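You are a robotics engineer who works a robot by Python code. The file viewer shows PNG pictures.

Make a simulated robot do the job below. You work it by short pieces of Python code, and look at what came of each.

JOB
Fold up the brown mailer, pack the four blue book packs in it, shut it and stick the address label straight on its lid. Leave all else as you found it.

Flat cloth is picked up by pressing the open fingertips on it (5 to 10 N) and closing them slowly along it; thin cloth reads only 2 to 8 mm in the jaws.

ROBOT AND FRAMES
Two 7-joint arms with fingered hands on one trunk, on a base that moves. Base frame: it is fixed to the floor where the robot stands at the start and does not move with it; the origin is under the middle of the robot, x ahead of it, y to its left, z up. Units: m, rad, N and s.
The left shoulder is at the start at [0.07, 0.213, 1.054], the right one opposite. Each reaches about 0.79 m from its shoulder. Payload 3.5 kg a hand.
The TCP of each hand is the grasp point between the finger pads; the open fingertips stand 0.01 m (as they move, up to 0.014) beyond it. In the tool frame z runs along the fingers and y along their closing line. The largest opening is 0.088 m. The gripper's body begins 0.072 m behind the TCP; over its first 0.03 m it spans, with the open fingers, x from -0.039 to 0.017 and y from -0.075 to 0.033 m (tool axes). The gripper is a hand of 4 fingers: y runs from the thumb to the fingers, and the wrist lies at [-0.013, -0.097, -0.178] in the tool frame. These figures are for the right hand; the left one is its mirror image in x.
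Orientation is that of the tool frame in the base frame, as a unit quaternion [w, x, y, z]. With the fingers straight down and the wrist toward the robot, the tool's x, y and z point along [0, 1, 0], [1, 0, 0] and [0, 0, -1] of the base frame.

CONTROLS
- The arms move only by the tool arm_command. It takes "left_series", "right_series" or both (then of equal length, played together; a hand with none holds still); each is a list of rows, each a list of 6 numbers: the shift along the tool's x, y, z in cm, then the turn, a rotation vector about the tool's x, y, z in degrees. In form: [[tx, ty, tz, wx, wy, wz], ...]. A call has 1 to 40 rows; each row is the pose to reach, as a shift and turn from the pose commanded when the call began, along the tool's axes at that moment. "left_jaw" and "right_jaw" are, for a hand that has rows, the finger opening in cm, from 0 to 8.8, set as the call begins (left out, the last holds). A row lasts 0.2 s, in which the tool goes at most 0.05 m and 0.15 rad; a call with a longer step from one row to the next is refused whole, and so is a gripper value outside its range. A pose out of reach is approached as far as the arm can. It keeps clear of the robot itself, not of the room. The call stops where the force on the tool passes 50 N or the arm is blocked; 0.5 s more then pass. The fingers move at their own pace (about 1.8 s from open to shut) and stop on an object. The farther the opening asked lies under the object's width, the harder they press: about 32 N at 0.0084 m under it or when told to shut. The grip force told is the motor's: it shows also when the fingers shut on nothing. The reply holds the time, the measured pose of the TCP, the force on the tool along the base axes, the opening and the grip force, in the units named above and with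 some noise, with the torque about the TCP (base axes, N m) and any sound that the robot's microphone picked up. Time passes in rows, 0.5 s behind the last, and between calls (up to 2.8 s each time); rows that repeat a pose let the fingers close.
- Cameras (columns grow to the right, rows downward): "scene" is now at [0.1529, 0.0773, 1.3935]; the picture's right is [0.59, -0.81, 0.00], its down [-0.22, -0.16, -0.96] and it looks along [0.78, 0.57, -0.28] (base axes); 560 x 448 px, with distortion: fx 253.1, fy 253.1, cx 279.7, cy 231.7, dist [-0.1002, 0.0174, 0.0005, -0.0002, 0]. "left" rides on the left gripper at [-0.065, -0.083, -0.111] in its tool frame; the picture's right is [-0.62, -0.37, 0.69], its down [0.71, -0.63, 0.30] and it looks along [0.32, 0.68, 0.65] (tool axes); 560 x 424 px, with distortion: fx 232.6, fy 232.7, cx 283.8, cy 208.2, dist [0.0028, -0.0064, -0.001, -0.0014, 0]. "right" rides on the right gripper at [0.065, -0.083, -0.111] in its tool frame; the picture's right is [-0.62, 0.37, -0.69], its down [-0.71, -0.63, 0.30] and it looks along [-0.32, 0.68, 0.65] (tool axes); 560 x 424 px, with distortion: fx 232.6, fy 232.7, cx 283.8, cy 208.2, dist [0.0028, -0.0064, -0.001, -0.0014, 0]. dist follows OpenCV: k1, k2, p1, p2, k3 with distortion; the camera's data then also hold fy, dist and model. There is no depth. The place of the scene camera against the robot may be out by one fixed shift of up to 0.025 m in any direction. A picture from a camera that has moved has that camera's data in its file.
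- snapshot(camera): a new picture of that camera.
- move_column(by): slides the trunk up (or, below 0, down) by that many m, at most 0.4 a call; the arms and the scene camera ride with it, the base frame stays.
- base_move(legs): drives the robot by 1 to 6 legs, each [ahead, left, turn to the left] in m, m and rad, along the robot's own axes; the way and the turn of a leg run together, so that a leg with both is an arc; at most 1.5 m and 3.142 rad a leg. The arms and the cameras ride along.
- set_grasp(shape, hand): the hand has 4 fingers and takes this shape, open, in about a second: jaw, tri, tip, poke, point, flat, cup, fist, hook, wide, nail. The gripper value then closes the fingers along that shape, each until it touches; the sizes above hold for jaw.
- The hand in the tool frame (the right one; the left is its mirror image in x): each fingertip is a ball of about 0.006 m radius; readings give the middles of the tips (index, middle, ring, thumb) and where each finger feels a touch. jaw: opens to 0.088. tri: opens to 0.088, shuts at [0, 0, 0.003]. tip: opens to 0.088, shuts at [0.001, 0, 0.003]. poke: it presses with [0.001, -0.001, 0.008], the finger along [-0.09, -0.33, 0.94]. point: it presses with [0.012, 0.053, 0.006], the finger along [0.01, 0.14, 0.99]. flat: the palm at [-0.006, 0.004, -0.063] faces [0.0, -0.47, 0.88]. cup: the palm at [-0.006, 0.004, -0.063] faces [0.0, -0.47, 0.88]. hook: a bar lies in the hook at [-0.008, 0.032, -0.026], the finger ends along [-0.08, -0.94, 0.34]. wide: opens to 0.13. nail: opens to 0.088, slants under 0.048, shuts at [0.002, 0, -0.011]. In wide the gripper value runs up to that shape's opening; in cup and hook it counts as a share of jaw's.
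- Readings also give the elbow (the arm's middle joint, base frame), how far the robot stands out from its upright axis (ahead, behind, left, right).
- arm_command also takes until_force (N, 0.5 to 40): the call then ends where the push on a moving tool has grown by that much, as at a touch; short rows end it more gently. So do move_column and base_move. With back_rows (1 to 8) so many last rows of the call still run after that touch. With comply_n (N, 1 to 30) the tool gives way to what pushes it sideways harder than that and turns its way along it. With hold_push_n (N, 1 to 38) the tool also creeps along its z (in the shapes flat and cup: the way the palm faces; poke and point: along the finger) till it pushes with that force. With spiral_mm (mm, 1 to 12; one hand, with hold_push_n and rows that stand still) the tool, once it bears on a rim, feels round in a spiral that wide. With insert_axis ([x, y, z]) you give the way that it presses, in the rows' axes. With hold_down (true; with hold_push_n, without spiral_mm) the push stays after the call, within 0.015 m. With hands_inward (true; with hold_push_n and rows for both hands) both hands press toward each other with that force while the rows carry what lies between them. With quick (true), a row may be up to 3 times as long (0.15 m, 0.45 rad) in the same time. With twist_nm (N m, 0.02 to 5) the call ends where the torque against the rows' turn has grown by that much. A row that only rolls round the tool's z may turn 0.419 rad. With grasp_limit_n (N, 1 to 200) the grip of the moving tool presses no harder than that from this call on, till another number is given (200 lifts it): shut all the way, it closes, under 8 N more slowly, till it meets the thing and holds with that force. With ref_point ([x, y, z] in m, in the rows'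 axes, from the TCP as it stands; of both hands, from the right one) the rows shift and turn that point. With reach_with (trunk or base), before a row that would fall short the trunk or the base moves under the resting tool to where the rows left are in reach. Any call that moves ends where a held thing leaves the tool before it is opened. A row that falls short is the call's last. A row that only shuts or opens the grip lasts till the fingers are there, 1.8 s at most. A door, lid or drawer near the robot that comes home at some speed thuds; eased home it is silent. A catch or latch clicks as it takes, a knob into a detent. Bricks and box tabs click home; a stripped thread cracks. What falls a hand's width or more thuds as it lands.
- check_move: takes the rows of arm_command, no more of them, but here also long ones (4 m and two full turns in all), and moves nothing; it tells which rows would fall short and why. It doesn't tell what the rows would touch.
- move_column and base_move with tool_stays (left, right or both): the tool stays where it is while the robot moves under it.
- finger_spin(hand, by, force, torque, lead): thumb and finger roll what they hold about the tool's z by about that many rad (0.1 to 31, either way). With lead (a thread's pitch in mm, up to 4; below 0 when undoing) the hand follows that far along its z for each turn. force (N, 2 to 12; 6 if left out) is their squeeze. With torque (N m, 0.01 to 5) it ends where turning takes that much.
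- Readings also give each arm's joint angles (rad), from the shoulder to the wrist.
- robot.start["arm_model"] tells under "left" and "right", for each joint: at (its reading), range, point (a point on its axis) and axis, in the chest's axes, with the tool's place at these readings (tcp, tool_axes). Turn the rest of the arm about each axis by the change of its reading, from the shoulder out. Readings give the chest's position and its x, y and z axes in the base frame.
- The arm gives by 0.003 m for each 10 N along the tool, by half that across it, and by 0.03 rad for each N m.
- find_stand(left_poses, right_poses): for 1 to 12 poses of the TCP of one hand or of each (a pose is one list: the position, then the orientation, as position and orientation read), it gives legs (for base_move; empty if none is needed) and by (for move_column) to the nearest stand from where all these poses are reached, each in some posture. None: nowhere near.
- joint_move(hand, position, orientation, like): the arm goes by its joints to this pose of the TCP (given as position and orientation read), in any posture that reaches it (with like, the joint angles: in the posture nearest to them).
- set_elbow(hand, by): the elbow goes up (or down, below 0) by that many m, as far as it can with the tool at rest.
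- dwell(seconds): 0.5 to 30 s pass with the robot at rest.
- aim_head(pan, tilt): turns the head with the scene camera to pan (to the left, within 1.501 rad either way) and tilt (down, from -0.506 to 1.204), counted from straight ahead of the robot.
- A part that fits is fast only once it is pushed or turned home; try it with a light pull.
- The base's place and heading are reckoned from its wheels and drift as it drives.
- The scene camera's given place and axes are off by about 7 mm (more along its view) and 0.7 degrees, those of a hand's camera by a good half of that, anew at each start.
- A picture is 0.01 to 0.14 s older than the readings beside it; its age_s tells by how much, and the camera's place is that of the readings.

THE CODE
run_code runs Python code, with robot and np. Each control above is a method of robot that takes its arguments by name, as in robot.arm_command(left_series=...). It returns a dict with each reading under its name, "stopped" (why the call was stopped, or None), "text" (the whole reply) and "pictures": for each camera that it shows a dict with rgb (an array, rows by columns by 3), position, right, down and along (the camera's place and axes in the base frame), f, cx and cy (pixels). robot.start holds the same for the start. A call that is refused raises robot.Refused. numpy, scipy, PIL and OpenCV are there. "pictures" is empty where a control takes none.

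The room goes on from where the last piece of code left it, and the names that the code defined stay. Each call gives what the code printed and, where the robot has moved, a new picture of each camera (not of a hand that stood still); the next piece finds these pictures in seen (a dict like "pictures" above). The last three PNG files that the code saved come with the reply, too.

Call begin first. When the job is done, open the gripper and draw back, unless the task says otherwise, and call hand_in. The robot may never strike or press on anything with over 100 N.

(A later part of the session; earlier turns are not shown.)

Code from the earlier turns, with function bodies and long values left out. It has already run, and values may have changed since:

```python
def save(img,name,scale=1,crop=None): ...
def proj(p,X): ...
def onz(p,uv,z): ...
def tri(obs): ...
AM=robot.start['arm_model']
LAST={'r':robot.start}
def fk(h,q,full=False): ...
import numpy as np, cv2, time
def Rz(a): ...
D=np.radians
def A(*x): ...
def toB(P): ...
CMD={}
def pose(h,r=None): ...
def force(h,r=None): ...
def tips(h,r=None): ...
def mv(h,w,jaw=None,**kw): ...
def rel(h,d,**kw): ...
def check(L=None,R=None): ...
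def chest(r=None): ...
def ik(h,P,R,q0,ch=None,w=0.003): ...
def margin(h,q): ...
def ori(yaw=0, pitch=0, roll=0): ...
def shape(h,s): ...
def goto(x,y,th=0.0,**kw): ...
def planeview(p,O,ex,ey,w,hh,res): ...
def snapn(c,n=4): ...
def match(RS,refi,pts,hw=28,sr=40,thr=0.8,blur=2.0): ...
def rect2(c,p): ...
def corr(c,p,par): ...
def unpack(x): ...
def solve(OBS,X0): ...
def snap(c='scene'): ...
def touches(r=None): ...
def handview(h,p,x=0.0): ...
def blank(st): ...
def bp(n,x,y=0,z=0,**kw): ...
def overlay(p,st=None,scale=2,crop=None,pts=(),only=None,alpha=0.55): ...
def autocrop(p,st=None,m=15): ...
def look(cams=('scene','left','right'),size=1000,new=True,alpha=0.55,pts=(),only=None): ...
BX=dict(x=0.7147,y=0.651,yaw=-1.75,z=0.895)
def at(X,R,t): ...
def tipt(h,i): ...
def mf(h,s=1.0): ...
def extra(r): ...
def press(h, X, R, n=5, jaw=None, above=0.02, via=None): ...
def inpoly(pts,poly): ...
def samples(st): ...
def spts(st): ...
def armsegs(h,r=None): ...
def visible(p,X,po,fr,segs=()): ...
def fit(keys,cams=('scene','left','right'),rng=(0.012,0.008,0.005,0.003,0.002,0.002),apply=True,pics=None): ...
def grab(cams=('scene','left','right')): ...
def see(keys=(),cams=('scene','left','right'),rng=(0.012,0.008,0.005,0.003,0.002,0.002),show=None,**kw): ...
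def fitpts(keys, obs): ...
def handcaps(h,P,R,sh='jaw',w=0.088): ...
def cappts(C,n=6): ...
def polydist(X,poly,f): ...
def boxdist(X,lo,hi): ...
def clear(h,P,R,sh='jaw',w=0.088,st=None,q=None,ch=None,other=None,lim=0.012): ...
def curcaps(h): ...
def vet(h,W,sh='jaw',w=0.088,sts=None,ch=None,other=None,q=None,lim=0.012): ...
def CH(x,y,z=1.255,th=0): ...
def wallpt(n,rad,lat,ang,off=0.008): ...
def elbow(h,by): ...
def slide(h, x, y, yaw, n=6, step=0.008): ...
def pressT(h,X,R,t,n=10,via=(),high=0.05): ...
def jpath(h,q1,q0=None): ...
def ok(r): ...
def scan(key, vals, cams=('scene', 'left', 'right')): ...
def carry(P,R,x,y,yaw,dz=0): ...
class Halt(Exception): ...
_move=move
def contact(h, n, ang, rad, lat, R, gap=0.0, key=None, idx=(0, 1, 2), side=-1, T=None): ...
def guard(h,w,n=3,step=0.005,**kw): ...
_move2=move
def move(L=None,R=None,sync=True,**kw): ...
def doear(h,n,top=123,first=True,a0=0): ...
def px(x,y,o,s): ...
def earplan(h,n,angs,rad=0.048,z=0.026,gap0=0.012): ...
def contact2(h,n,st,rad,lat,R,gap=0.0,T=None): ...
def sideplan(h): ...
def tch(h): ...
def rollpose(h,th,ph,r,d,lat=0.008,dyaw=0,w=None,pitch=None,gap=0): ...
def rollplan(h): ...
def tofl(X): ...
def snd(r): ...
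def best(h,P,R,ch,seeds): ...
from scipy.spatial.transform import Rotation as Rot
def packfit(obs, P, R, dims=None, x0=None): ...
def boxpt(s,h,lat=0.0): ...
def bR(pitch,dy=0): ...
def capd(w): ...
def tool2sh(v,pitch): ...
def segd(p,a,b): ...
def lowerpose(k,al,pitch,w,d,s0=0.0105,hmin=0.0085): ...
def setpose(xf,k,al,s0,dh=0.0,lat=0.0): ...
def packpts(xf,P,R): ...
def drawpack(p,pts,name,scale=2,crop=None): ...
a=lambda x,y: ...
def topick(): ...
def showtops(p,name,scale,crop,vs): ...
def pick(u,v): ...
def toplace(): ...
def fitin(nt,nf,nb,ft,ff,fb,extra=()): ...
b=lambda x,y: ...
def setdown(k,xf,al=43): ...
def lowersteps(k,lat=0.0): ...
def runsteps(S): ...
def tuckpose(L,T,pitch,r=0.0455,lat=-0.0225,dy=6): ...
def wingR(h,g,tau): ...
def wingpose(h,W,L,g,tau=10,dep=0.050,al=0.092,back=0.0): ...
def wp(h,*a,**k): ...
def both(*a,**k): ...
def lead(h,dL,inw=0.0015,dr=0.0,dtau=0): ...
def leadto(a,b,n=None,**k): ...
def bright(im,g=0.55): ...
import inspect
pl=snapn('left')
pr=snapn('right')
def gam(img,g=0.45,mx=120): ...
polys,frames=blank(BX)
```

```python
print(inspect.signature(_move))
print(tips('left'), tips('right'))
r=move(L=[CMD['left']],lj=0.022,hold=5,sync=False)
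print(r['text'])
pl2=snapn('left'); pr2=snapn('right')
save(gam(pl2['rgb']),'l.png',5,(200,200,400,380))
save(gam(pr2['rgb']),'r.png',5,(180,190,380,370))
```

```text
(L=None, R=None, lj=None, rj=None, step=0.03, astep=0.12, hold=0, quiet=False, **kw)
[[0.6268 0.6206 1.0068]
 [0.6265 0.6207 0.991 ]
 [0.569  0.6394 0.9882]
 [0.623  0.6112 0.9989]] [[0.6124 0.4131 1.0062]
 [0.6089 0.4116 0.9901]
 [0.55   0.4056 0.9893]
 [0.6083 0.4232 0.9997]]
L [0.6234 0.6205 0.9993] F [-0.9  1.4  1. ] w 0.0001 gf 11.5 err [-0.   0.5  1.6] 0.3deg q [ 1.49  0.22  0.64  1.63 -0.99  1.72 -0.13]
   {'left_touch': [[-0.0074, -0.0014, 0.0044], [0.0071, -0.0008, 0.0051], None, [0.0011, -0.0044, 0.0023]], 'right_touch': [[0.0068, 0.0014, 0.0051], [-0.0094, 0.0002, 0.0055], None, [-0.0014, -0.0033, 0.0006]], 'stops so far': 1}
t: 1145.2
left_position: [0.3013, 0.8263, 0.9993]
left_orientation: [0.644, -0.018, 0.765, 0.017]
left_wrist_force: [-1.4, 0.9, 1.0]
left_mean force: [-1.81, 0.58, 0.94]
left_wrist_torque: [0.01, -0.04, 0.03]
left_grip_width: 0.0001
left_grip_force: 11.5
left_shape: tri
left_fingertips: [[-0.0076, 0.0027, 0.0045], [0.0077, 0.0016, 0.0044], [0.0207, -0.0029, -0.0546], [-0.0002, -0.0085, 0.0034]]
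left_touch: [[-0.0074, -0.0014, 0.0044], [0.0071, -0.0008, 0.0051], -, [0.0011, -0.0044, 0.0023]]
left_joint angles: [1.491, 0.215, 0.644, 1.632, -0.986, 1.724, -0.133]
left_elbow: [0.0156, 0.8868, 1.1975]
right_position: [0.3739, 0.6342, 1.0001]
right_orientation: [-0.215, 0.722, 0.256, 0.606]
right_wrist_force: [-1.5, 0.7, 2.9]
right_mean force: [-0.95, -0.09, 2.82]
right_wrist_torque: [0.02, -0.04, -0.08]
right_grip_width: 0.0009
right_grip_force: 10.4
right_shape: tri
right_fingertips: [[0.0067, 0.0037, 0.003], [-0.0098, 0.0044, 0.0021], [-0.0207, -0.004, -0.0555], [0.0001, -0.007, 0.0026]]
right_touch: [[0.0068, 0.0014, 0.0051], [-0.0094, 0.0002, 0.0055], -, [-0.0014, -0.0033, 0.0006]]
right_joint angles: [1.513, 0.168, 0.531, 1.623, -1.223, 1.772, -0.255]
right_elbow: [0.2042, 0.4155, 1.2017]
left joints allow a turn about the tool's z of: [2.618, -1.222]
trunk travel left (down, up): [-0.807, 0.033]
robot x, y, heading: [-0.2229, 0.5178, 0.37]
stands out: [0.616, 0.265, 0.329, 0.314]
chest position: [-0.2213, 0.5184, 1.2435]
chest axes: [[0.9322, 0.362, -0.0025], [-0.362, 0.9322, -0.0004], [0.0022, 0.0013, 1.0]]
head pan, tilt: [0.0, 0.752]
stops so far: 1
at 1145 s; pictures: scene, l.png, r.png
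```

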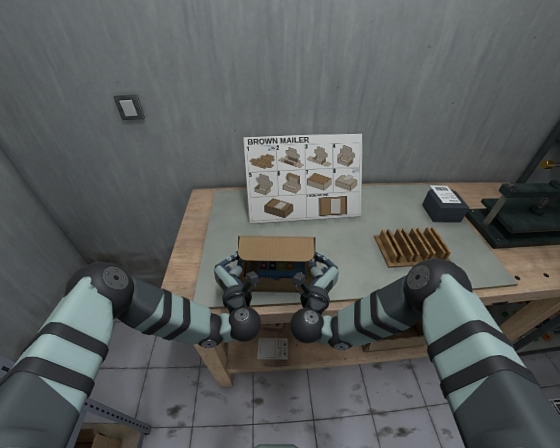

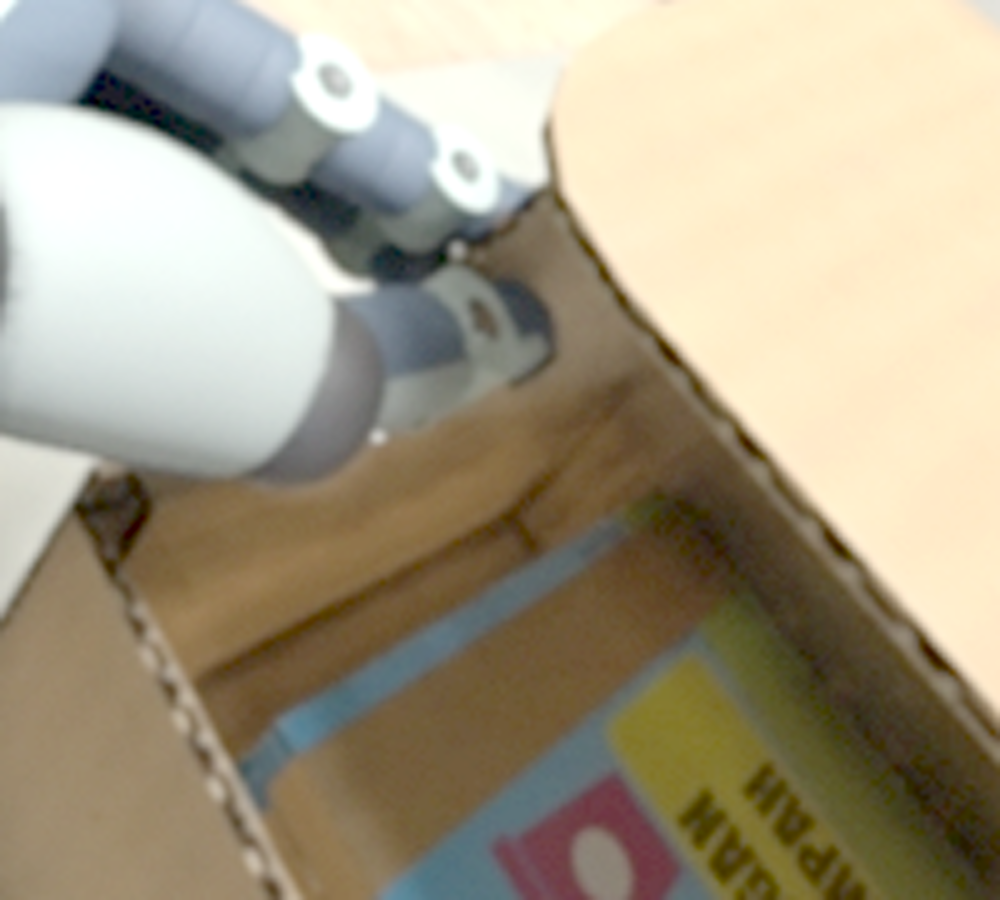

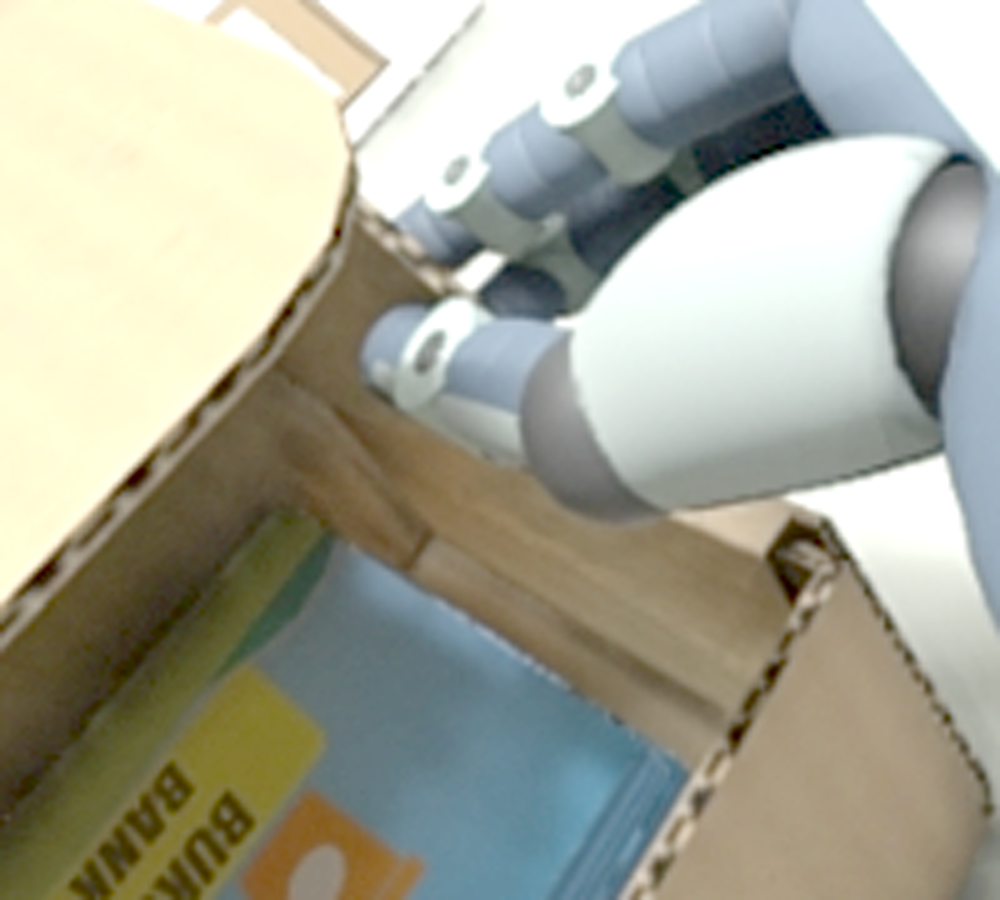

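```python
r=move(L=[CMD['left']],lj=2.2,hold=5,sync=False)
for h in ('left','right'): print(h,force(h),r[h+'_mean force'],r[h+'_touch'] if h+'_touch' in r else None)
pl2=snapn('left'); pr2=snapn('right')
save(gam(pl2['rgb']),'l.png',5,(200,200,400,380))
save(gam(pr2['rgb']),'r.png',5,(180,190,380,370))
```

```text
L [0.6247 0.6198 0.9983] F [-0.9 -0.  -0.5] w 0.0234 gf 0.0 err [ 1.4 -0.1  0.6] 0.3deg q [ 1.49  0.22  0.64  1.63 -0.99  1.72 -0.13]
   {'right_touch': [[0.0074, 0.0006, 0.0046], [-0.0051, 0.0007, 0.0056], None, [0.0, -0.0037, 0.0005]], 'stops so far': 1}
left [-0.8941 -0.0229 -0.5   ] [-0.4, 0.14, 0.24] None
right [-1.3102  0.5033  1.7   ] [-1.37, 0.22, 2.83] [[0.0074, 0.0006, 0.0046], [-0.0051, 0.0007, 0.0056], None, [0.0, -0.0037, 0.0005]]
at 1148 s; pictures: scene, left, l.png, r.png
```

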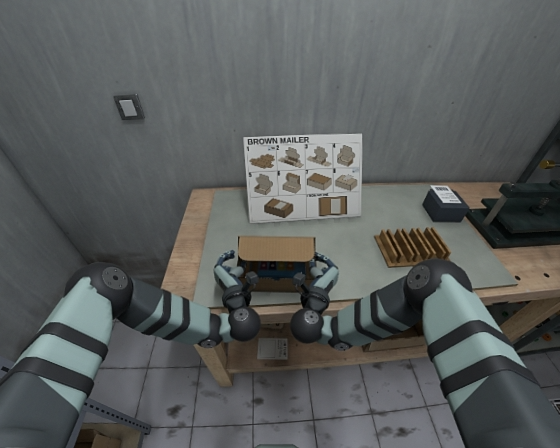

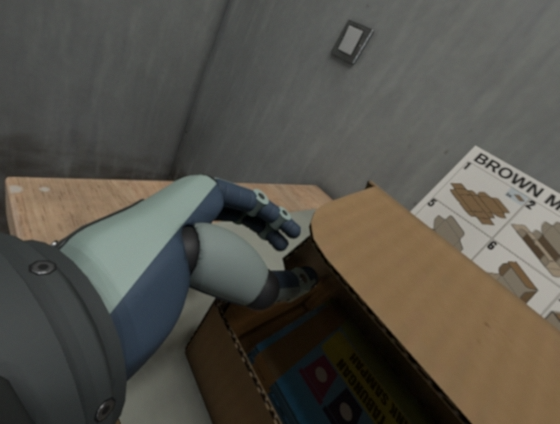

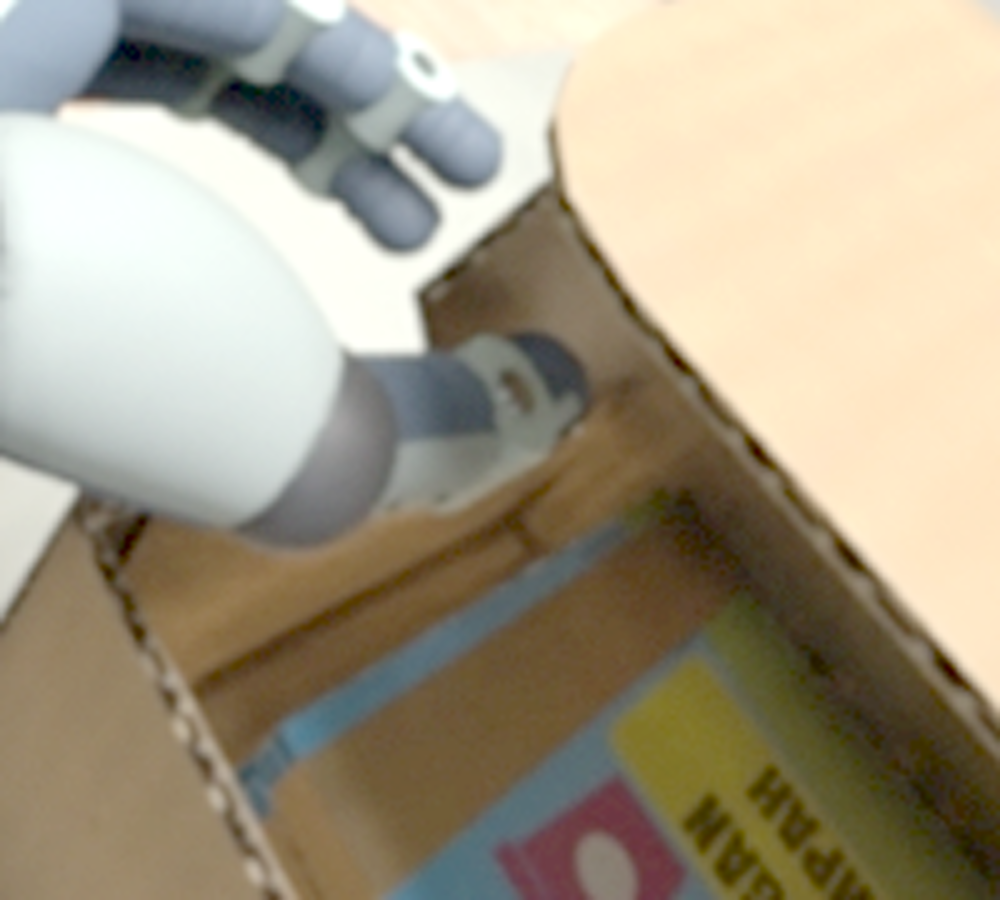

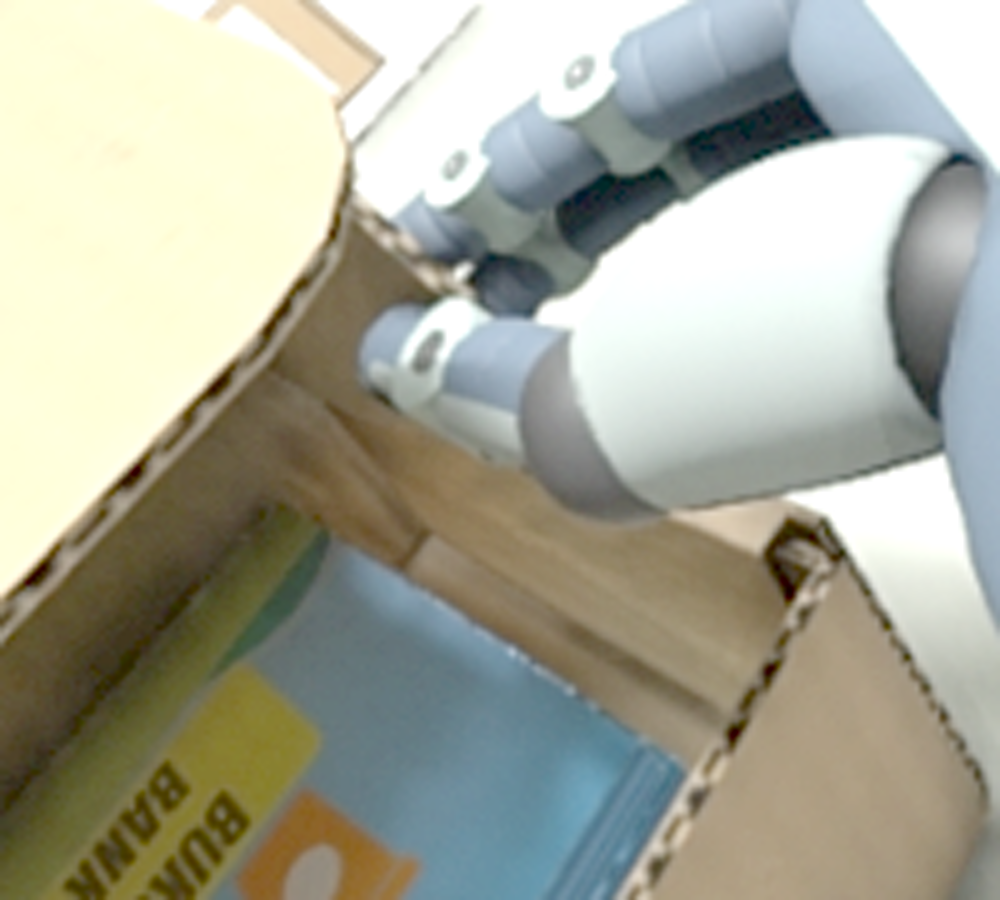

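```python
BX['Wa']=BX['Wb']=88
fx=Rz(BX['yaw'])@A(1,0,0) if np.allclose(Rz(90)@A(1,0,0),A(0,1,0)) else Rz(np.radians(BX['yaw']))@A(1,0,0)
fy=np.cross(A(0,0,1),fx); print(fx,fy)   # fx toward robot, fy to the right
P,R=pose('left')
W=[(P+0.03*fx-0.004*fy+A(0,0,0.003),R),(P+0.05*fx-0.03*fy+A(0,0,0.012),R),(P+0.055*fx-0.09*fy+A(0,0,0.04),R)]
print(check(L=W)['text'])
print(vet('left',W,'tri',w=0.022))
```

```text
[-0.9966  0.0819  0.    ] [-0.0819 -0.9966  0.    ]
every row is in reach
left fingertips at the last pose, as now bent (base frame): [[0.225, 0.909, 1.046], [0.222, 0.909, 1.032], [0.173, 0.883, 1.027], [0.224, 0.874, 1.039]]
every row is in reach
left fingertips at the last pose, as now bent (base frame): [[0.225, 0.909, 1.046], [0.222, 0.909, 1.032], [0.173, 0.883, 1.027], [0.224, 0.874, 1.039]]
0 [0.595 0.626 1.001] ok [ 1.6  0.2  0.5  1.8 -1.   1.8  0. ] m0.17 {}
1 [0.577 0.654 1.01 ] ok [ 1.7  0.2  0.4  1.9 -1.   1.9  0.2] m0.13 {}
2 [0.577 0.714 1.038] ok [ 1.9  0.2  0.2  2.1 -1.   1.8  0.3] m0.22 {}
[ 1.8531  0.2302  0.169   2.0699 -1.0063  1.7894  0.2658]
at 1148 s; pictures: scene
```

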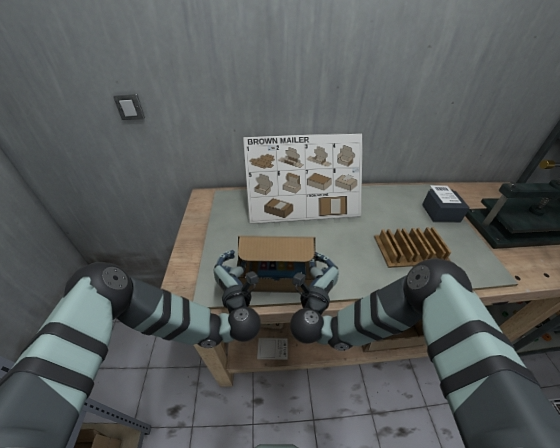

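```python
r=move(L=W[:2],step=0.01,until_force=4)
print(r['stopped'])
if not r['stopped']:
    r=move(L=W[2:],step=0.02,hold=1)
print(force('right'), r.get('right_touch'))
Rp=bR(20,-90)
Xl=bp('L',0.112,0,-0.002); print(Xl,tofl(Xl), tofl(bp('L',0.112,0.03,-0.002)))
P,R=pose('left')
for Rt,name in ((bR(20,-90),'-90'),(bR(20,-70),'-70'),(bR(25,-60),'-60')):
    W2=[(A(0.62,0.74,1.10),slerp(R,Rt,0.5) if 'slerp' in globals() else Rot.from_rotvec(0.5*Rot.from_matrix(Rt@R.T).as_rotvec()).as_matrix()@R),(A(0.65,0.68,1.12),Rt),(A(0.645,0.555,1.10),Rt),(A(0.645,0.555,1.055),Rt),(A(0.605,0.555,0.975),Rt)]
    print(name); vet('left',W2,'tri',w=0.0)
```

```text
L [0.5799 0.6521 1.012 ] F [0.3 0.4 0.1] w 0.0234 gf 0.1 err [ 2.5 -1.7  1.7] 0.2deg q [ 1.69  0.13  0.34  1.9  -1.06  1.89  0.1 ]
   {'right_touch': [[0.0084, 0.0003, 0.0036], [-0.0049, 0.0006, 0.0056], None, [0.0003, -0.0048, 0.0016]], 'stops so far': 1}
None
L [0.5748 0.7152 1.036 ] F [-0.4  0.1  0.3] w 0.0234 gf 0.1 err [-2.5  1.2 -2.3] 0.2deg q [ 1.85  0.18  0.13  2.07 -1.07  1.81  0.26]
   {'right_touch': [[0.0072, 0.0006, 0.0048], [-0.0054, 0.0006, 0.0059], None, [0.0, -0.0044, 0.0009]], 'stops so far': 1}
[-1.9017  0.8908  0.1   ] [[0.0072, 0.0006, 0.0048], [-0.0054, 0.0006, 0.0059], None, [0.0, -0.0044, 0.0009]]
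[0.6444 0.5144 1.0517] [-0.0012  0.      0.1567] [-0.0012 -0.03    0.1567]
-90
0 [0.62 0.74 1.1 ] ok [ 1.9  0.6 -0.2  1.5 -1.4  0.3 -0.5] m0.02 {}
1 [0.65 0.68 1.12] ok [ 1.7  0.4  0.9  0.5 -0.6 -1.4 -1.2] m0.50 {}
2 [0.645 0.555 1.1  ] ok [ 1.7  0.2  0.8  0.6 -0.5 -1.2 -1.1] m0.58 {}
3 [0.645 0.555 1.055] ok [ 1.6  0.2  0.8  0.6 -0.5 -1.2 -1.2] m0.54 {'thT|L': -7, 'idxT|L': -7, 'idx1|L': -2, 'th1|L': -2, 'midT|L': 1, 'idx1|T': 1}
4 [0.605 0.555 0.975] ok [ 1.6  0.3  0.6  0.9 -0.6 -0.9 -1.3] m0.66 {'palm|Wb': -12, 'palm|T': -11, 'palm|L': -4, 'idx0|T': -2, 'wrist|L': -1, 'wrist|Wb': 0}
-70
0 [0.62 0.74 1.1 ] ok [ 2.   0.4 -0.3  1.7 -1.4  0.5 -0.5] m0.02 {}
1 [0.65 0.68 1.12] ok [ 1.9  0.3 -0.3  0.7 -1.4 -0.4 -0.4] m0.05 {}
2 [0.645 0.555 1.1  ] ok [ 2.  -0.  -0.3  0.9 -1.2 -0.2 -0.4] m0.25 {}
3 [0.645 0.555 1.055] ok [ 1.9 -0.  -0.3  0.9 -1.2 -0.1 -0.5] m0.28 {'th1|L': -7, 'thT|L': -7, 'idxT|L': -7, 'th1|T': -2, 'idx1|L': 1, 'midT|L': 3}
4 [0.605 0.555 0.975] ok [ 1.8 -0.1 -0.3  1.1 -1.2  0.  -0.7] m0.30 {'palm|T': -14, 'th0|T': -2, 'idx0|T': -2, 'mid0|T': 1, 'palm|L': 2, 'wrist|T': 2}
-60
0 [0.62 0.74 1.1 ] ok [ 2.1  0.4 -0.3  1.8 -1.4  0.7 -0.6] m0.02 {}
1 [0.65 0.68 1.12] ok [ 2.   0.1 -0.5  1.  -1.4 -0.  -0.5] m0.06 {}
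2 [0.645 0.555 1.1  ] ok [ 2.1 -0.2 -0.4  1.2 -1.2  0.2 -0.4] m0.25 {}
3 [0.645 0.555 1.055] ok [ 2.  -0.1 -0.4  1.2 -1.2  0.2 -0.5] m0.25 {'th1|L': -8, 'th1|T': -8, 'idxT|L': -6, 'thT|L': -5, 'th0|L': 2, 'th0|T': 2}
4 [0.605 0.555 0.975] ok [ 1.9 -0.2 -0.4  1.3 -1.2  0.3 -0.7] m0.22 {'palm|T': -14, 'idx0|T': -3, 'th0|T': -1, 'mid0|T': 0, 'rng0|T': 2, 'palm|L': 7}
at 1152 s; pictures: scene, left
```

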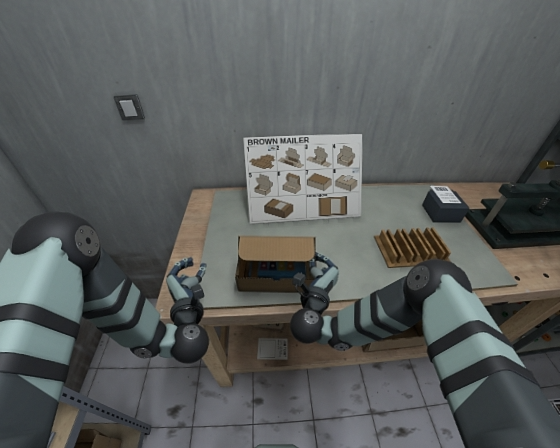

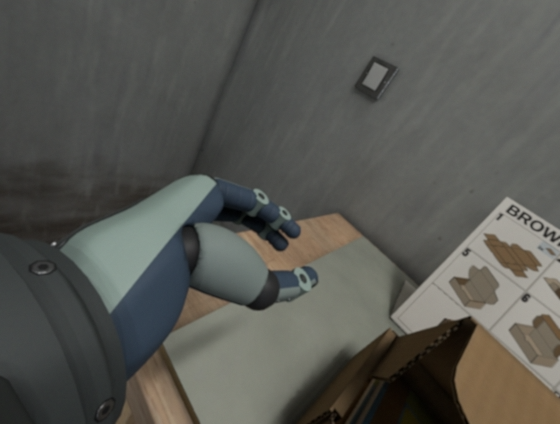

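```python
Rt=bR(20,-85)
P,R=pose('left')
half=Rot.from_rotvec(0.5*Rot.from_matrix(Rt@R.T).as_rotvec()).as_matrix()@R
W2=[(A(0.60,0.75,1.10),R),(A(0.62,0.75,1.11),half),(A(0.65,0.70,1.12),Rt)]
print(check(L=W2)['text'])
r=move(L=W2,hold=1)
r=shape('left','poke')
print(LAST['r']['left_fingertips'], LAST['r']['left_grip_width'])
print(tips('left'), force('right'))
```

```text
left hand would fall short: row 2, 3 (row 2: the arm would meet the robot's body; short by 0.012 m and 0.716 rad; another posture of the arm reaches the last pose; with reach_with the robot looks for a place from which the rows are in reach)
left fingertips at the last pose, as now bent (base frame): [[0.294, 0.892, 1.125], [0.306, 0.898, 1.125], [0.302, 0.939, 1.163], [0.285, 0.925, 1.114]]
left hand would fall short: row 2, 3 (row 2: the arm would meet the robot's body; short by 0.012 m and 0.716 rad; another posture of the arm reaches the last pose; with reach_with the robot looks for a place from which the rows are in reach)
left fingertips at the last pose, as now bent (base frame): [[0.294, 0.892, 1.125], [0.306, 0.898, 1.125], [0.302, 0.939, 1.163], [0.285, 0.925, 1.114]]
OFF TARGET left (np.float64(0.06513794962349527), np.float64(2.028012475757294))
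L [0.6104 0.7502 1.1077] F [ 0.6 -0.6  0.2] w 0.0234 gf 0.1 err [0. 0. 0.] 0.0deg q [ 2.02 -0.38 -0.55  2.08 -0.26  1.59  1.5 ]
   {'left hand out of reach, approached as far as the arm can': "row 9 (row 9: the arm would meet the robot's body; short by 0.002 m and 0.122 rad)", 'right_touch': [[0.0068, 0.0011, 0.0048], [-0.0087, 0.0014, 0.0054], None, [0.0001, -0.003, 0.0016]], 'stops so far': 1}
L [0.6104 0.7502 1.1077] F [ 0.6 -0.6  0.2] w 0.0234 gf 0.1 err [0. 0. 0.] 0.0deg q [ 2.02 -0.38 -0.55  2.08 -0.26  1.59  1.5 ]
R [0.6066 0.4153 1.0021] F [ 0.2 -0.2  2.3] w 0.0006 gf 11.2 err [-0.7  0.4  3.4] 0.3deg q [ 1.51  0.17  0.53  1.62 -1.22  1.77 -0.26]
   {'left hand out of reach, approached as far as the arm can': "row 9 (row 9: the arm would meet the robot's body; short by 0.002 m and 0.122 rad)", 'right_touch': [[0.0068, 0.0011, 0.0048], [-0.0087, 0.0014, 0.0054], None, [0.0001, -0.003, 0.0016]], 'stops so far': 1}
Traceback (most recent call last):
  File "code159", line 6, in <module>
    r=move(L=W2,hold=1)
  File "code66", line 4, in move
    r=_move2(L=L,R=R,**kw)
  File "code48", line 7, in move
    rep(r); raise Halt(str(r['stopped'])+str([v for k,v in r.items() if 'out of reach' in k]))
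            ^^^^^^^^^^^^^^^^^^^^^^^^^^^^^^^^^^^^^^^^^^^^^^^^^^^^^^^^^^^^^^^^^^^^^^^^^^^^^^^^^^
Halt: None["row 9 (row 9: the arm would meet the robot's body; short by 0.002 m and 0.122 rad)"]
at 1155 s; pictures: scene, left
```

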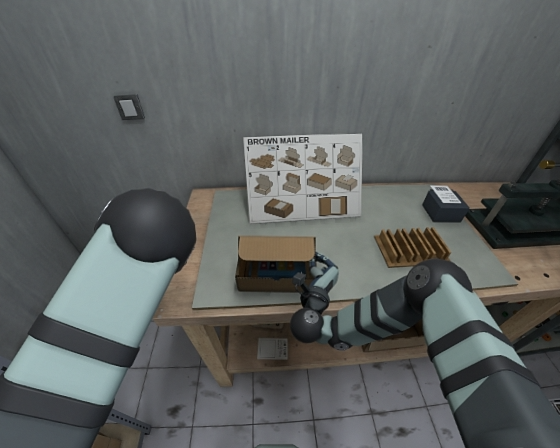

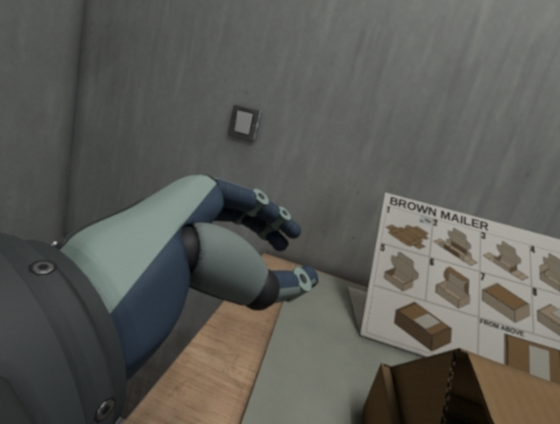

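```python
CMD['left']=pose('left')
r=elbow('left',-0.2)
print(force('right'), pose('right')[0])
P,R=pose('left')
half=Rot.from_rotvec(0.5*Rot.from_matrix(Rt@R.T).as_rotvec()).as_matrix()@R
W2=[(A(0.63,0.74,1.11),half),(A(0.65,0.70,1.12),Rt)]
c=check(L=W2)
```

```text
L [0.6103 0.7499 1.1075] F [-0.1 -0.2 -0.5] w 0.0234 gf 0.1 err [-0.1 -0.3 -0.2] 0.3deg q [ 2.02 -0.38 -0.55  2.08 -0.26  1.59  1.5 ]
   {'left hand out of reach, approached as far as the arm can': 'row 1', 'right_touch': [[0.0063, 0.0016, 0.0048], [-0.009, 0.0004, 0.0053], None, [0.0002, -0.0049, 0.0013]], 'stops so far': 1}
elbow [0.3566 0.6584 1.3455] [0.614, 0.265, 0.327, 0.315]
[-0.6396  0.5205  2.2   ] [0.6066 0.4152 1.0021]
left hand would fall short: row 1, 2 (row 1: the arm would meet the robot's body; short by 0.022 m and 1.012 rad; another posture of the arm reaches the last pose; with reach_with the robot looks for a place from which the rows are in reach)
left fingertips at the last pose, as now bent (base frame): [[0.292, 0.891, 1.122], [0.305, 0.897, 1.122], [0.301, 0.937, 1.16], [0.284, 0.924, 1.111]]
at 1156 s; pictures: scene
```

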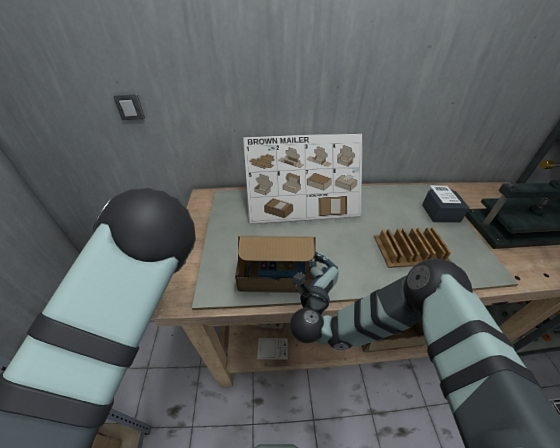

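```python
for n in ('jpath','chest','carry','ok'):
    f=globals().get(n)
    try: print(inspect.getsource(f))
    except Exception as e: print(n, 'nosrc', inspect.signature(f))
q0=np.array(LAST['r']['left_joint angles'])
Pt=A(0.62,0.74,1.16)
q1,e=ik('left',Pt,Rt,np.array([1.7,0.4,0.9,0.6,-0.6,-1.2,-1.2])); print(q1,e,margin('left',q1))
print(chest())
c=chest()
for t in np.linspace(0,1,11):
    q=q0+(q1-q0)*t
    P,T,pts,ax=fk('left',q,True)
    print(round(t,1), c[0]+c[1]@P, 'elbow',c[0]+c[1]@pts[3], 'wrist',c[0]+c[1]@pts[5])
```

```text
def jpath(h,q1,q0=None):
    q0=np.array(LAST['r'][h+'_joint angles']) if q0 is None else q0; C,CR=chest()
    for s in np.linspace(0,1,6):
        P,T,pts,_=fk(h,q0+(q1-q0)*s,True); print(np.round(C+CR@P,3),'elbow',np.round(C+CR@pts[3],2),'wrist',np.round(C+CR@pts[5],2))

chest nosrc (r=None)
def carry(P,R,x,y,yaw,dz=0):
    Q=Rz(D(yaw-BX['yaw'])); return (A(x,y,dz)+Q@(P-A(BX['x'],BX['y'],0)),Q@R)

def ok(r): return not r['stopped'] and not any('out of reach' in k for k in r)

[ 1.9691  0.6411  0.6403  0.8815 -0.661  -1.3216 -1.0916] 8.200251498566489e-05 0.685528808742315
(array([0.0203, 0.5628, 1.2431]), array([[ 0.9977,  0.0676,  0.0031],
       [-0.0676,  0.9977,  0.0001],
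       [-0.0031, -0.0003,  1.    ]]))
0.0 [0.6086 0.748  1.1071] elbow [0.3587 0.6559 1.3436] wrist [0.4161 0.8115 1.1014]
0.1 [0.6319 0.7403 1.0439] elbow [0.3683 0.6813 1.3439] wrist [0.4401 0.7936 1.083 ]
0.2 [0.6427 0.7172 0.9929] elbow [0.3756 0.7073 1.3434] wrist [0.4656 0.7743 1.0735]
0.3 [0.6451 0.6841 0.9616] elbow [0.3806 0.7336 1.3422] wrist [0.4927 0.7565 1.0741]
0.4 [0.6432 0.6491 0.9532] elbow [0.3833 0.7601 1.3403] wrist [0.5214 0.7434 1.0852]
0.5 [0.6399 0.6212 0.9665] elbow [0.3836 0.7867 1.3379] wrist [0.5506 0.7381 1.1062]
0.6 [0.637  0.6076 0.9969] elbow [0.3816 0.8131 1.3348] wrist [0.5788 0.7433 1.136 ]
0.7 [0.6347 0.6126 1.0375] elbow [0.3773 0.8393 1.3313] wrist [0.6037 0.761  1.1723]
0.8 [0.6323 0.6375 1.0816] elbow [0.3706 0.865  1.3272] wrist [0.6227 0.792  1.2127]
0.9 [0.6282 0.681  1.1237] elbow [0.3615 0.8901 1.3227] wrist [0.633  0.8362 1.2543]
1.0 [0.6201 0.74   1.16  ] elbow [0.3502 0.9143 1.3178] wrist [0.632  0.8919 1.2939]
at 1156 s; pictures: none, as the robot has not moved
```

```python
import io,contextlib
def qcheck(**k):
    with contextlib.redirect_stdout(io.StringIO()):
        t=check(**k)['text']
    return t.split('\n')[0][:200]
R0=W[0][1]; P,R=pose('left')
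cands={
 'a':[(A(0.62,0.80,1.08),R0),(A(0.64,0.78,1.08),ori(-45,70)),(A(0.65,0.72,1.10),Rt)],
 'b':[(A(0.66,0.80,1.06),R),(A(0.68,0.78,1.06),ori(-30,60)),(A(0.66,0.72,1.10),Rt)],
 'c':[(A(0.60,0.78,1.08),Rz(D(-40))@R),(A(0.62,0.74,1.10),ori(-75,60)),(A(0.65,0.70,1.12),Rt)],
 'd':[(A(0.58,0.76,1.06),Rz(D(-40))@R0),(A(0.60,0.72,1.10),ori(-80,70)),(A(0.65,0.70,1.12),Rt)],
 'e':[(A(0.68,0.78,1.06),R),(A(0.70,0.76,1.03),ori(-10,35)),(A(0.66,0.72,1.08),Rt)],
 'f':[(A(0.62,0.80,1.04),R0),(A(0.60,0.76,1.08),Rz(D(-40))@R0),(A(0.60,0.72,1.12),ori(-70,75)),(A(0.65,0.70,1.12),Rt)],
}
for k,w in cands.items(): print(k,qcheck(L=w))
```

```text
a left hand would fall short: row 2, 3 (row 2: the arm would meet the robot's body; short by 0.022 m and 1.1 rad; another posture of the arm reaches the last pose; with reach_with the robot looks for a 
b left hand would fall short: row 2, 3 (row 2: the arm would meet the robot's body; short by 0.027 m and 0.995 rad; another posture of the arm reaches the last pose; with reach_with the robot looks for 
c left hand would fall short: row 1, 2, 3 (row 1: the arm would meet the robot's body; short by 0.042 m and 0.698 rad; another posture of the arm reaches the last pose; with reach_with the robot looks f
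d left hand would fall short: row 1, 2, 3 (row 1: the arm would meet the robot's body; short by 0.057 m and 0.471 rad; another posture of the arm reaches the last pose; with reach_with the robot looks f
e every row is in reach
f left hand would fall short: row 2, 3, 4 (row 2: joint 2 at its end (1 is at the shoulder); short by 0.027 m and 0.314 rad; another posture of the arm reaches the last pose; with reach_with the robot l
at 1156 s; pictures: scene
```

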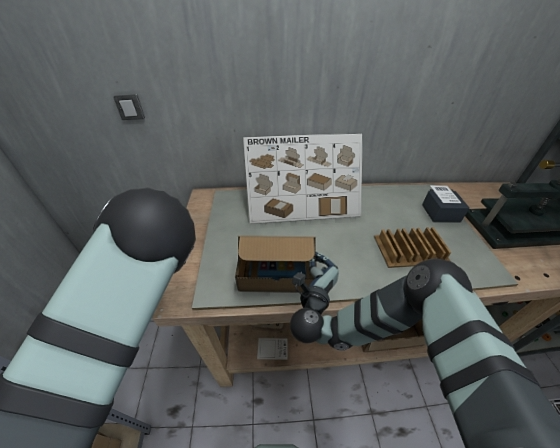

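```python
w=cands['e']
t=qcheck(L=w+[(A(0.645,0.555,1.10),Rt),(A(0.645,0.555,1.055),Rt),(A(0.605,0.555,0.975),Rt)]); print(t)
vet('left',w,'tri',w=0.022)
if t.startswith('every'):
    r=move(L=w,hold=1)
    r=shape('left','poke')
    print(LAST['r']['left_fingertips'], LAST['r']['left_grip_width'])
    print(tips('left'), force('right'))
```

```text
left hand would fall short: row 6 (row 6: the arm would meet the robot's body; short by 0.074 m and 0.0 rad; another posture of the arm reaches the last pose; with reach_with the robot looks for a pla
0 [0.68 0.78 1.06] ok [ 1.8 -0.2 -0.6  1.7 -0.2  1.4  1.5] m0.20 {}
1 [0.7  0.76 1.03] ok [ 1.5  0.1  0.1  1.1 -0.2  1.7  1.4] m0.33 {'fore|mat': -3, 'fore|bench': 0, 'wrist|mat': 2, 'wrist|bench': 4}
2 [0.66 0.72 1.08] ok [ 1.4  0.  -2.   0.6  0.3  2.   1.7] m0.02 {}
at 1156 s; pictures: scene
```

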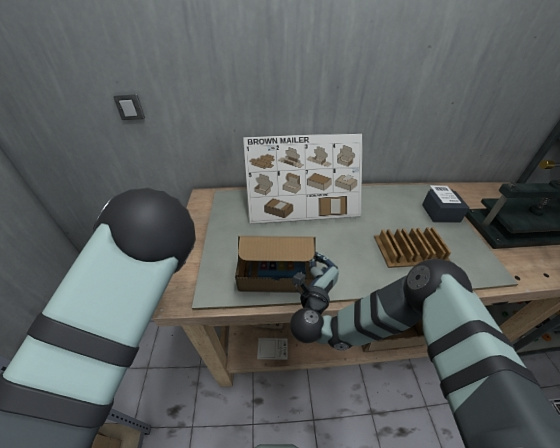

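```python
for a_ in ((0,0),(0,35),(-90,0),(-90,20),(0,90)):
    Q=ori(*a_); print(a_,'x',Q[:,0],'y',Q[:,1],'z',Q[:,2])
print(ori(0,0,20))
print(Rt, pose('left'))
```

```text
(0, 0) x [-0.1587  0.0664 -0.9851] y [0.3775 0.926  0.0016] z [ 0.9123 -0.3716 -0.172 ]
(0, 35) x [ 0.4351  0.0664 -0.8979] y [0.3083 0.926  0.2178] z [ 0.846  -0.3716  0.3824]
(-90, 0) x [ 0.0664  0.1587 -0.9851] y [ 0.926  -0.3775  0.0016] z [-0.3716 -0.9123 -0.172 ]
(-90, 20) x [ 0.0664 -0.1878 -0.98  ] y [ 0.926  -0.3542  0.1306] z [-0.3716 -0.9161  0.1504]
(0, 90) x [ 0.9851  0.0664 -0.1587] y [-0.0016  0.926   0.3775] z [ 0.172  -0.3716  0.9123]
[[-0.1587  0.3775  0.9123]
 [ 0.3993  0.8696 -0.2904]
 [-0.903   0.3182 -0.2887]]
[[ 1.      0.0049  0.0018]
 [ 0.0052 -0.9397 -0.342 ]
 [ 0.      0.342  -0.9397]] (array([0.6103, 0.7499, 1.1075]), array([[ 0.1028,  0.693 ,  0.7136],
       [ 0.4333,  0.6145, -0.6592],
       [-0.8954,  0.3769, -0.2371]]))
at 1156 s; pictures: none, as the robot has not moved
```

```python
RH=R0.copy()
R0=np.array([[0,1,0],[1,0,0],[0,0,-1.0]])
print(np.abs(bR(20,-85)-Rt).max())
import types,dis
def gl(code):
    s=set(i.argval for i in dis.get_instructions(code) if i.opname=='LOAD_GLOBAL')
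    for k in code.co_consts:
        if isinstance(k,types.CodeType): s|=gl(k)
    return s
dep={}
for k_,v_ in list(globals().items()):
    if inspect.isfunction(v_) and v_.__globals__ is globals():
        for n_ in gl(v_.__code__):
            if n_ in globals() and not callable(globals()[n_]) and not inspect.ismodule(globals()[n_]): dep.setdefault(n_,[]).append(k_)
for k_,v_ in dep.items(): print(k_,v_[:6])
```

```text
0.0
AM ['fk', 'ik', 'margin', 'iks']
TB ['toB', 'frB']
RB ['toB', 'frB', 'cpic', 'pose', 'force', 'jmove']
LAST ['pose', 'force', 'tips', 'upd', 'rep', 'chest']
CMD ['upd', 'rep', 'plan', 'move', 'rel', 'check']
PAR ['snap']
robot ['snap', 'check', 'jmove', 'column', 'head', 'shape']
STD ['extra']
R0 ['ori', 'lookposes']
ANG ['basepose']
CT ['camof', 'lookposes']
S ['camof']
V ['a', 'b', 'look', 'fit', 'grab', 'scan']
ex ['rect', 'clear']
ey ['rect', 'clear']
O ['rect']
res ['rect']
ZT ['rect2']
CAL ['solve']
HX ['blank']
HY ['blank']
BX ['bp', 'overlay', 'autocrop', 'fit', 'fitpts', 'clear']
SD ['spts']
SL ['spts']
SI ['spts']
OBST ['clear']
cc ['clear']
FLTS ['earplan', 'contact2']
SG ['earplan']
ZF ['boxpt']
PTK ['lowerpose', 'setpose', 'packpts', 'lowersteps']
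PH ['lowerpose', 'setpose', 'packpts']
TAB ['lowersteps']
OFF ['wp']
sgn ['lead']
HP ['lead']
HA ['lead']
C0 ['lead']
at 1156 s; pictures: none, as the robot has not moved
```

```python
P,R=pose('left')
tail=[(A(0.645,0.555,1.10),Rt),(A(0.645,0.555,1.055),Rt),(A(0.605,0.555,0.975),Rt)]
cands={
 'a':[(A(0.62,0.80,1.08),RH),(A(0.64,0.78,1.08),ori(-45,70)),(A(0.65,0.72,1.10),Rt)],
 'b':[(A(0.66,0.80,1.06),R),(A(0.68,0.78,1.06),ori(-30,60)),(A(0.66,0.72,1.10),Rt)],
 'c':[(A(0.68,0.78,1.06),R),(A(0.68,0.74,1.08),ori(-70,60)),(A(0.65,0.70,1.12),Rt)],
 'e':[(A(0.68,0.78,1.06),R),(A(0.70,0.76,1.03),ori(-10,35)),(A(0.66,0.72,1.08),Rt)],
 'g':[(A(0.70,0.76,1.06),R),(A(0.72,0.76,1.05),ori(-40,50)),(A(0.66,0.72,1.08),Rt)],
}
for k,w in cands.items(): print(k,qcheck(L=w+tail))
```

```text
a left hand would fall short: row 2, 3, 4, 5, 6 (row 2: joint 6 at its end (1 is at the shoulder); short by 0.003 m and 0.262 rad; another posture of the arm reaches the last pose; with reach_with the r
b left hand would fall short: row 3, 4, 6 (row 3: the arm would meet the robot's body; short by 0.05 m and 0.855 rad; another posture of the arm reaches the last pose; with reach_with the robot looks fo
c every row is in reach
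e every row is in reach
g left hand would fall short: row 6 (row 6: the arm would meet the robot's body; short by 0.075 m and 0.0 rad; another posture of the arm reaches the last pose; with reach_with the robot looks for a pla
at 1156 s; pictures: scene
```

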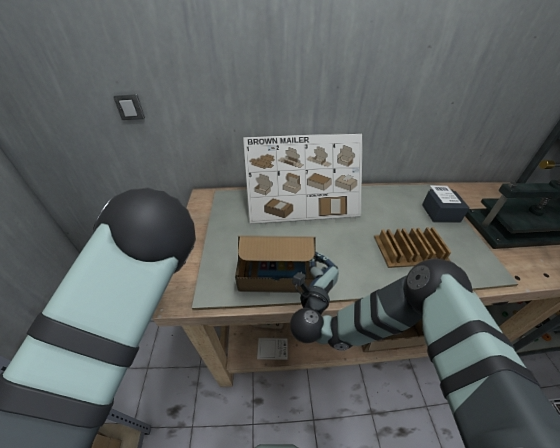

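```python
w=cands['e']
vet('left',w,'tri',w=0.022)
r=move(L=w,hold=1)
r=shape('left','poke')
print(LAST['r']['left_fingertips'], LAST['r']['left_grip_width'], toB(LAST['r']['left_elbow']))
print(tips('left'), force('right'))
```

```text
0 [0.68 0.78 1.06] ok [ 1.8 -0.2 -0.6  1.7 -0.2  1.4  1.5] m0.20 {}
1 [0.7  0.76 1.03] ok [ 1.9 -0.4 -0.7  1.6 -0.5  0.9  0.4] m0.02 {}
2 [0.66 0.72 1.08] ok [ 1.6  0.5  0.9  0.5 -0.5 -1.4 -1.3] m0.47 {}
OFF TARGET left (np.float64(0.06910688211629515), np.float64(1.6672266725604759))
L [0.6889 0.7716 1.0443] F [0.4 0.1 0.1] w 0.0234 gf 0.1 err [0. 0. 0.] 0.0deg q [ 1.75 -0.42 -0.84  1.69 -0.23  1.28  1.24]
   {'left hand out of reach, approached as far as the arm can': "row 9 (row 9: the arm would meet the robot's body; short by 0.004 m and 0.122 rad)", 'right_touch': [[0.0074, 0.0016, 0.0049], [-0.0064, 0.0012, 0.0057], None, [-0.0009, -0.0037, 0.0011]], 'stops so far': 1}
L [0.6889 0.7716 1.0443] F [0.4 0.1 0.1] w 0.0234 gf 0.1 err [0. 0. 0.] 0.0deg q [ 1.75 -0.42 -0.84  1.69 -0.23  1.28  1.24]
R [0.6066 0.4149 1.0017] F [0.  0.1 1.9] w 0.0 gf 11.4 err [-0.8 -0.   3. ] 0.2deg q [ 1.5   0.17  0.53  1.61 -1.22  1.76 -0.25]
   {'left hand out of reach, approached as far as the arm can': "row 9 (row 9: the arm would meet the robot's body; short by 0.004 m and 0.122 rad)", 'right_touch': [[0.0074, 0.0016, 0.0049], [-0.0064, 0.0012, 0.0057], None, [-0.0009, -0.0037, 0.0011]], 'stops so far': 1}
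Traceback (most recent call last):
  File "code168", line 3, in <module>
    r=move(L=w,hold=1)
  File "code66", line 4, in move
    r=_move2(L=L,R=R,**kw)
  File "code48", line 7, in move
    rep(r); raise Halt(str(r['stopped'])+str([v for k,v in r.items() if 'out of reach' in k]))
            ^^^^^^^^^^^^^^^^^^^^^^^^^^^^^^^^^^^^^^^^^^^^^^^^^^^^^^^^^^^^^^^^^^^^^^^^^^^^^^^^^^
Halt: None["row 9 (row 9: the arm would meet the robot's body; short by 0.004 m and 0.122 rad)"]
at 1158 s; pictures: scene, left
```

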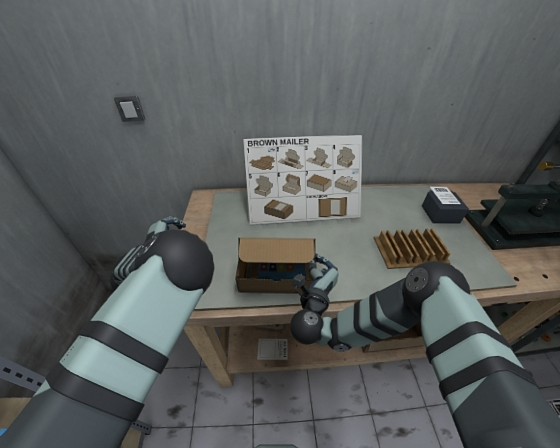

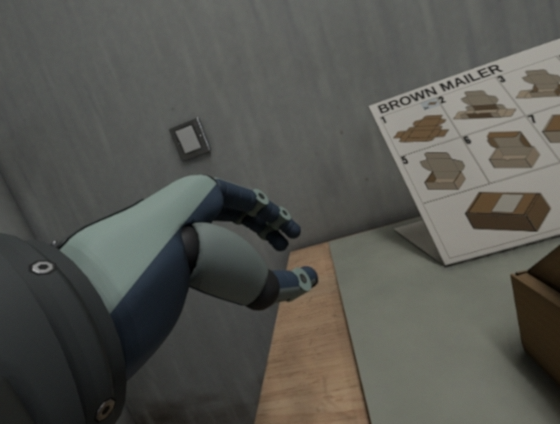

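```python
CMD['left']=pose('left')
P,R=pose('left'); qa=np.array(LAST['r']['left_joint angles'])
def slerpR(Ra,Rb,t): return Rot.from_rotvec(t*Rot.from_matrix(Rb@Ra.T).as_rotvec()).as_matrix()@Ra
steps=[]
qprev=qa
for Pk,Rk,seed in ((A(0.66,0.80,1.14),R,[2.0,0.5,0.3,1.6,-1.2,1.2,0.3]),(A(0.65,0.80,1.14),slerpR(R,Rt,0.5),[2.0,0.6,0.3,1.3,-1.2,0.0,-0.5]),(A(0.64,0.72,1.13),Rt,[1.8,0.5,0.7,0.7,-0.6,-1.3,-1.1])):
    qk,e=ik('left',Pk,Rk,np.array(seed)); print('q',qk,e,margin('left',qk))
    jpath('left',qk,qprev); qprev=qk; steps.append((Pk,Rk,qk))
print(AM['left']['range'])
```

```text
q [ 2.3033  0.2702 -0.403   1.8416 -0.9695  0.7904 -0.1847] 4.962526759956939e-05 0.4966141601668368
[0.688 0.767 1.045] elbow [0.37 0.65 1.28] wrist [0.5  0.83 1.09]
[0.685 0.814 1.048] elbow [0.38 0.69 1.31] wrist [0.49 0.86 1.1 ]
[0.677 0.838 1.053] elbow [0.38 0.72 1.34] wrist [0.49 0.87 1.12]
[0.67  0.84  1.066] elbow [0.37 0.76 1.37] wrist [0.48 0.87 1.13]
[0.665 0.825 1.093] elbow [0.36 0.8  1.4 ] wrist [0.48 0.87 1.16]
[0.66 0.8  1.14] elbow [0.34 0.84 1.42] wrist [0.47 0.87 1.19]
q [ 2.1582  0.6581 -0.1136  1.2423 -1.1237 -0.2704 -0.6285] 2.7496601408310927e-05 0.34233787884008904
[0.66 0.8  1.14] elbow [0.34 0.84 1.42] wrist [0.47 0.87 1.19]
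[0.667 0.783 1.135] elbow [0.34 0.86 1.41] wrist [0.5  0.88 1.19]
[0.669 0.773 1.135] elbow [0.34 0.88 1.39] wrist [0.51 0.89 1.19]
[0.666 0.772 1.137] elbow [0.33 0.9  1.38] wrist [0.53 0.91 1.2 ]
[0.66  0.781 1.139] elbow [0.33 0.92 1.37] wrist [0.54 0.93 1.21]
[0.65 0.8  1.14] elbow [0.32 0.94 1.35] wrist [0.55 0.96 1.22]
q [ 1.8198  0.5618  0.7206  0.7367 -0.6465 -1.3259 -1.1213] 6.110287595253808e-06 0.6812613556221838
[0.65 0.8  1.14] elbow [0.32 0.94 1.35] wrist [0.55 0.96 1.22]
[0.654 0.771 1.129] elbow [0.34 0.93 1.34] wrist [0.58 0.93 1.23]
[0.655 0.749 1.123] elbow [0.35 0.92 1.33] wrist [0.6  0.91 1.24]
[0.654 0.733 1.122] elbow [0.36 0.91 1.32] wrist [0.62 0.89 1.25]
[0.649 0.724 1.125] elbow [0.36 0.9  1.3 ] wrist [0.64 0.88 1.26]
[0.64 0.72 1.13] elbow [0.37 0.89 1.29] wrist [0.65 0.87 1.26]
[[-1.15192, 2.96706], [-0.40143, 2.56563], [-2.56563, 2.56563], [0.03491, 2.51327], [-1.46608, 1.46608], [-2.00713, 2.00713], [-3.00197, 3.00197]]
at 1158 s; pictures: none, as the robot has not moved
```

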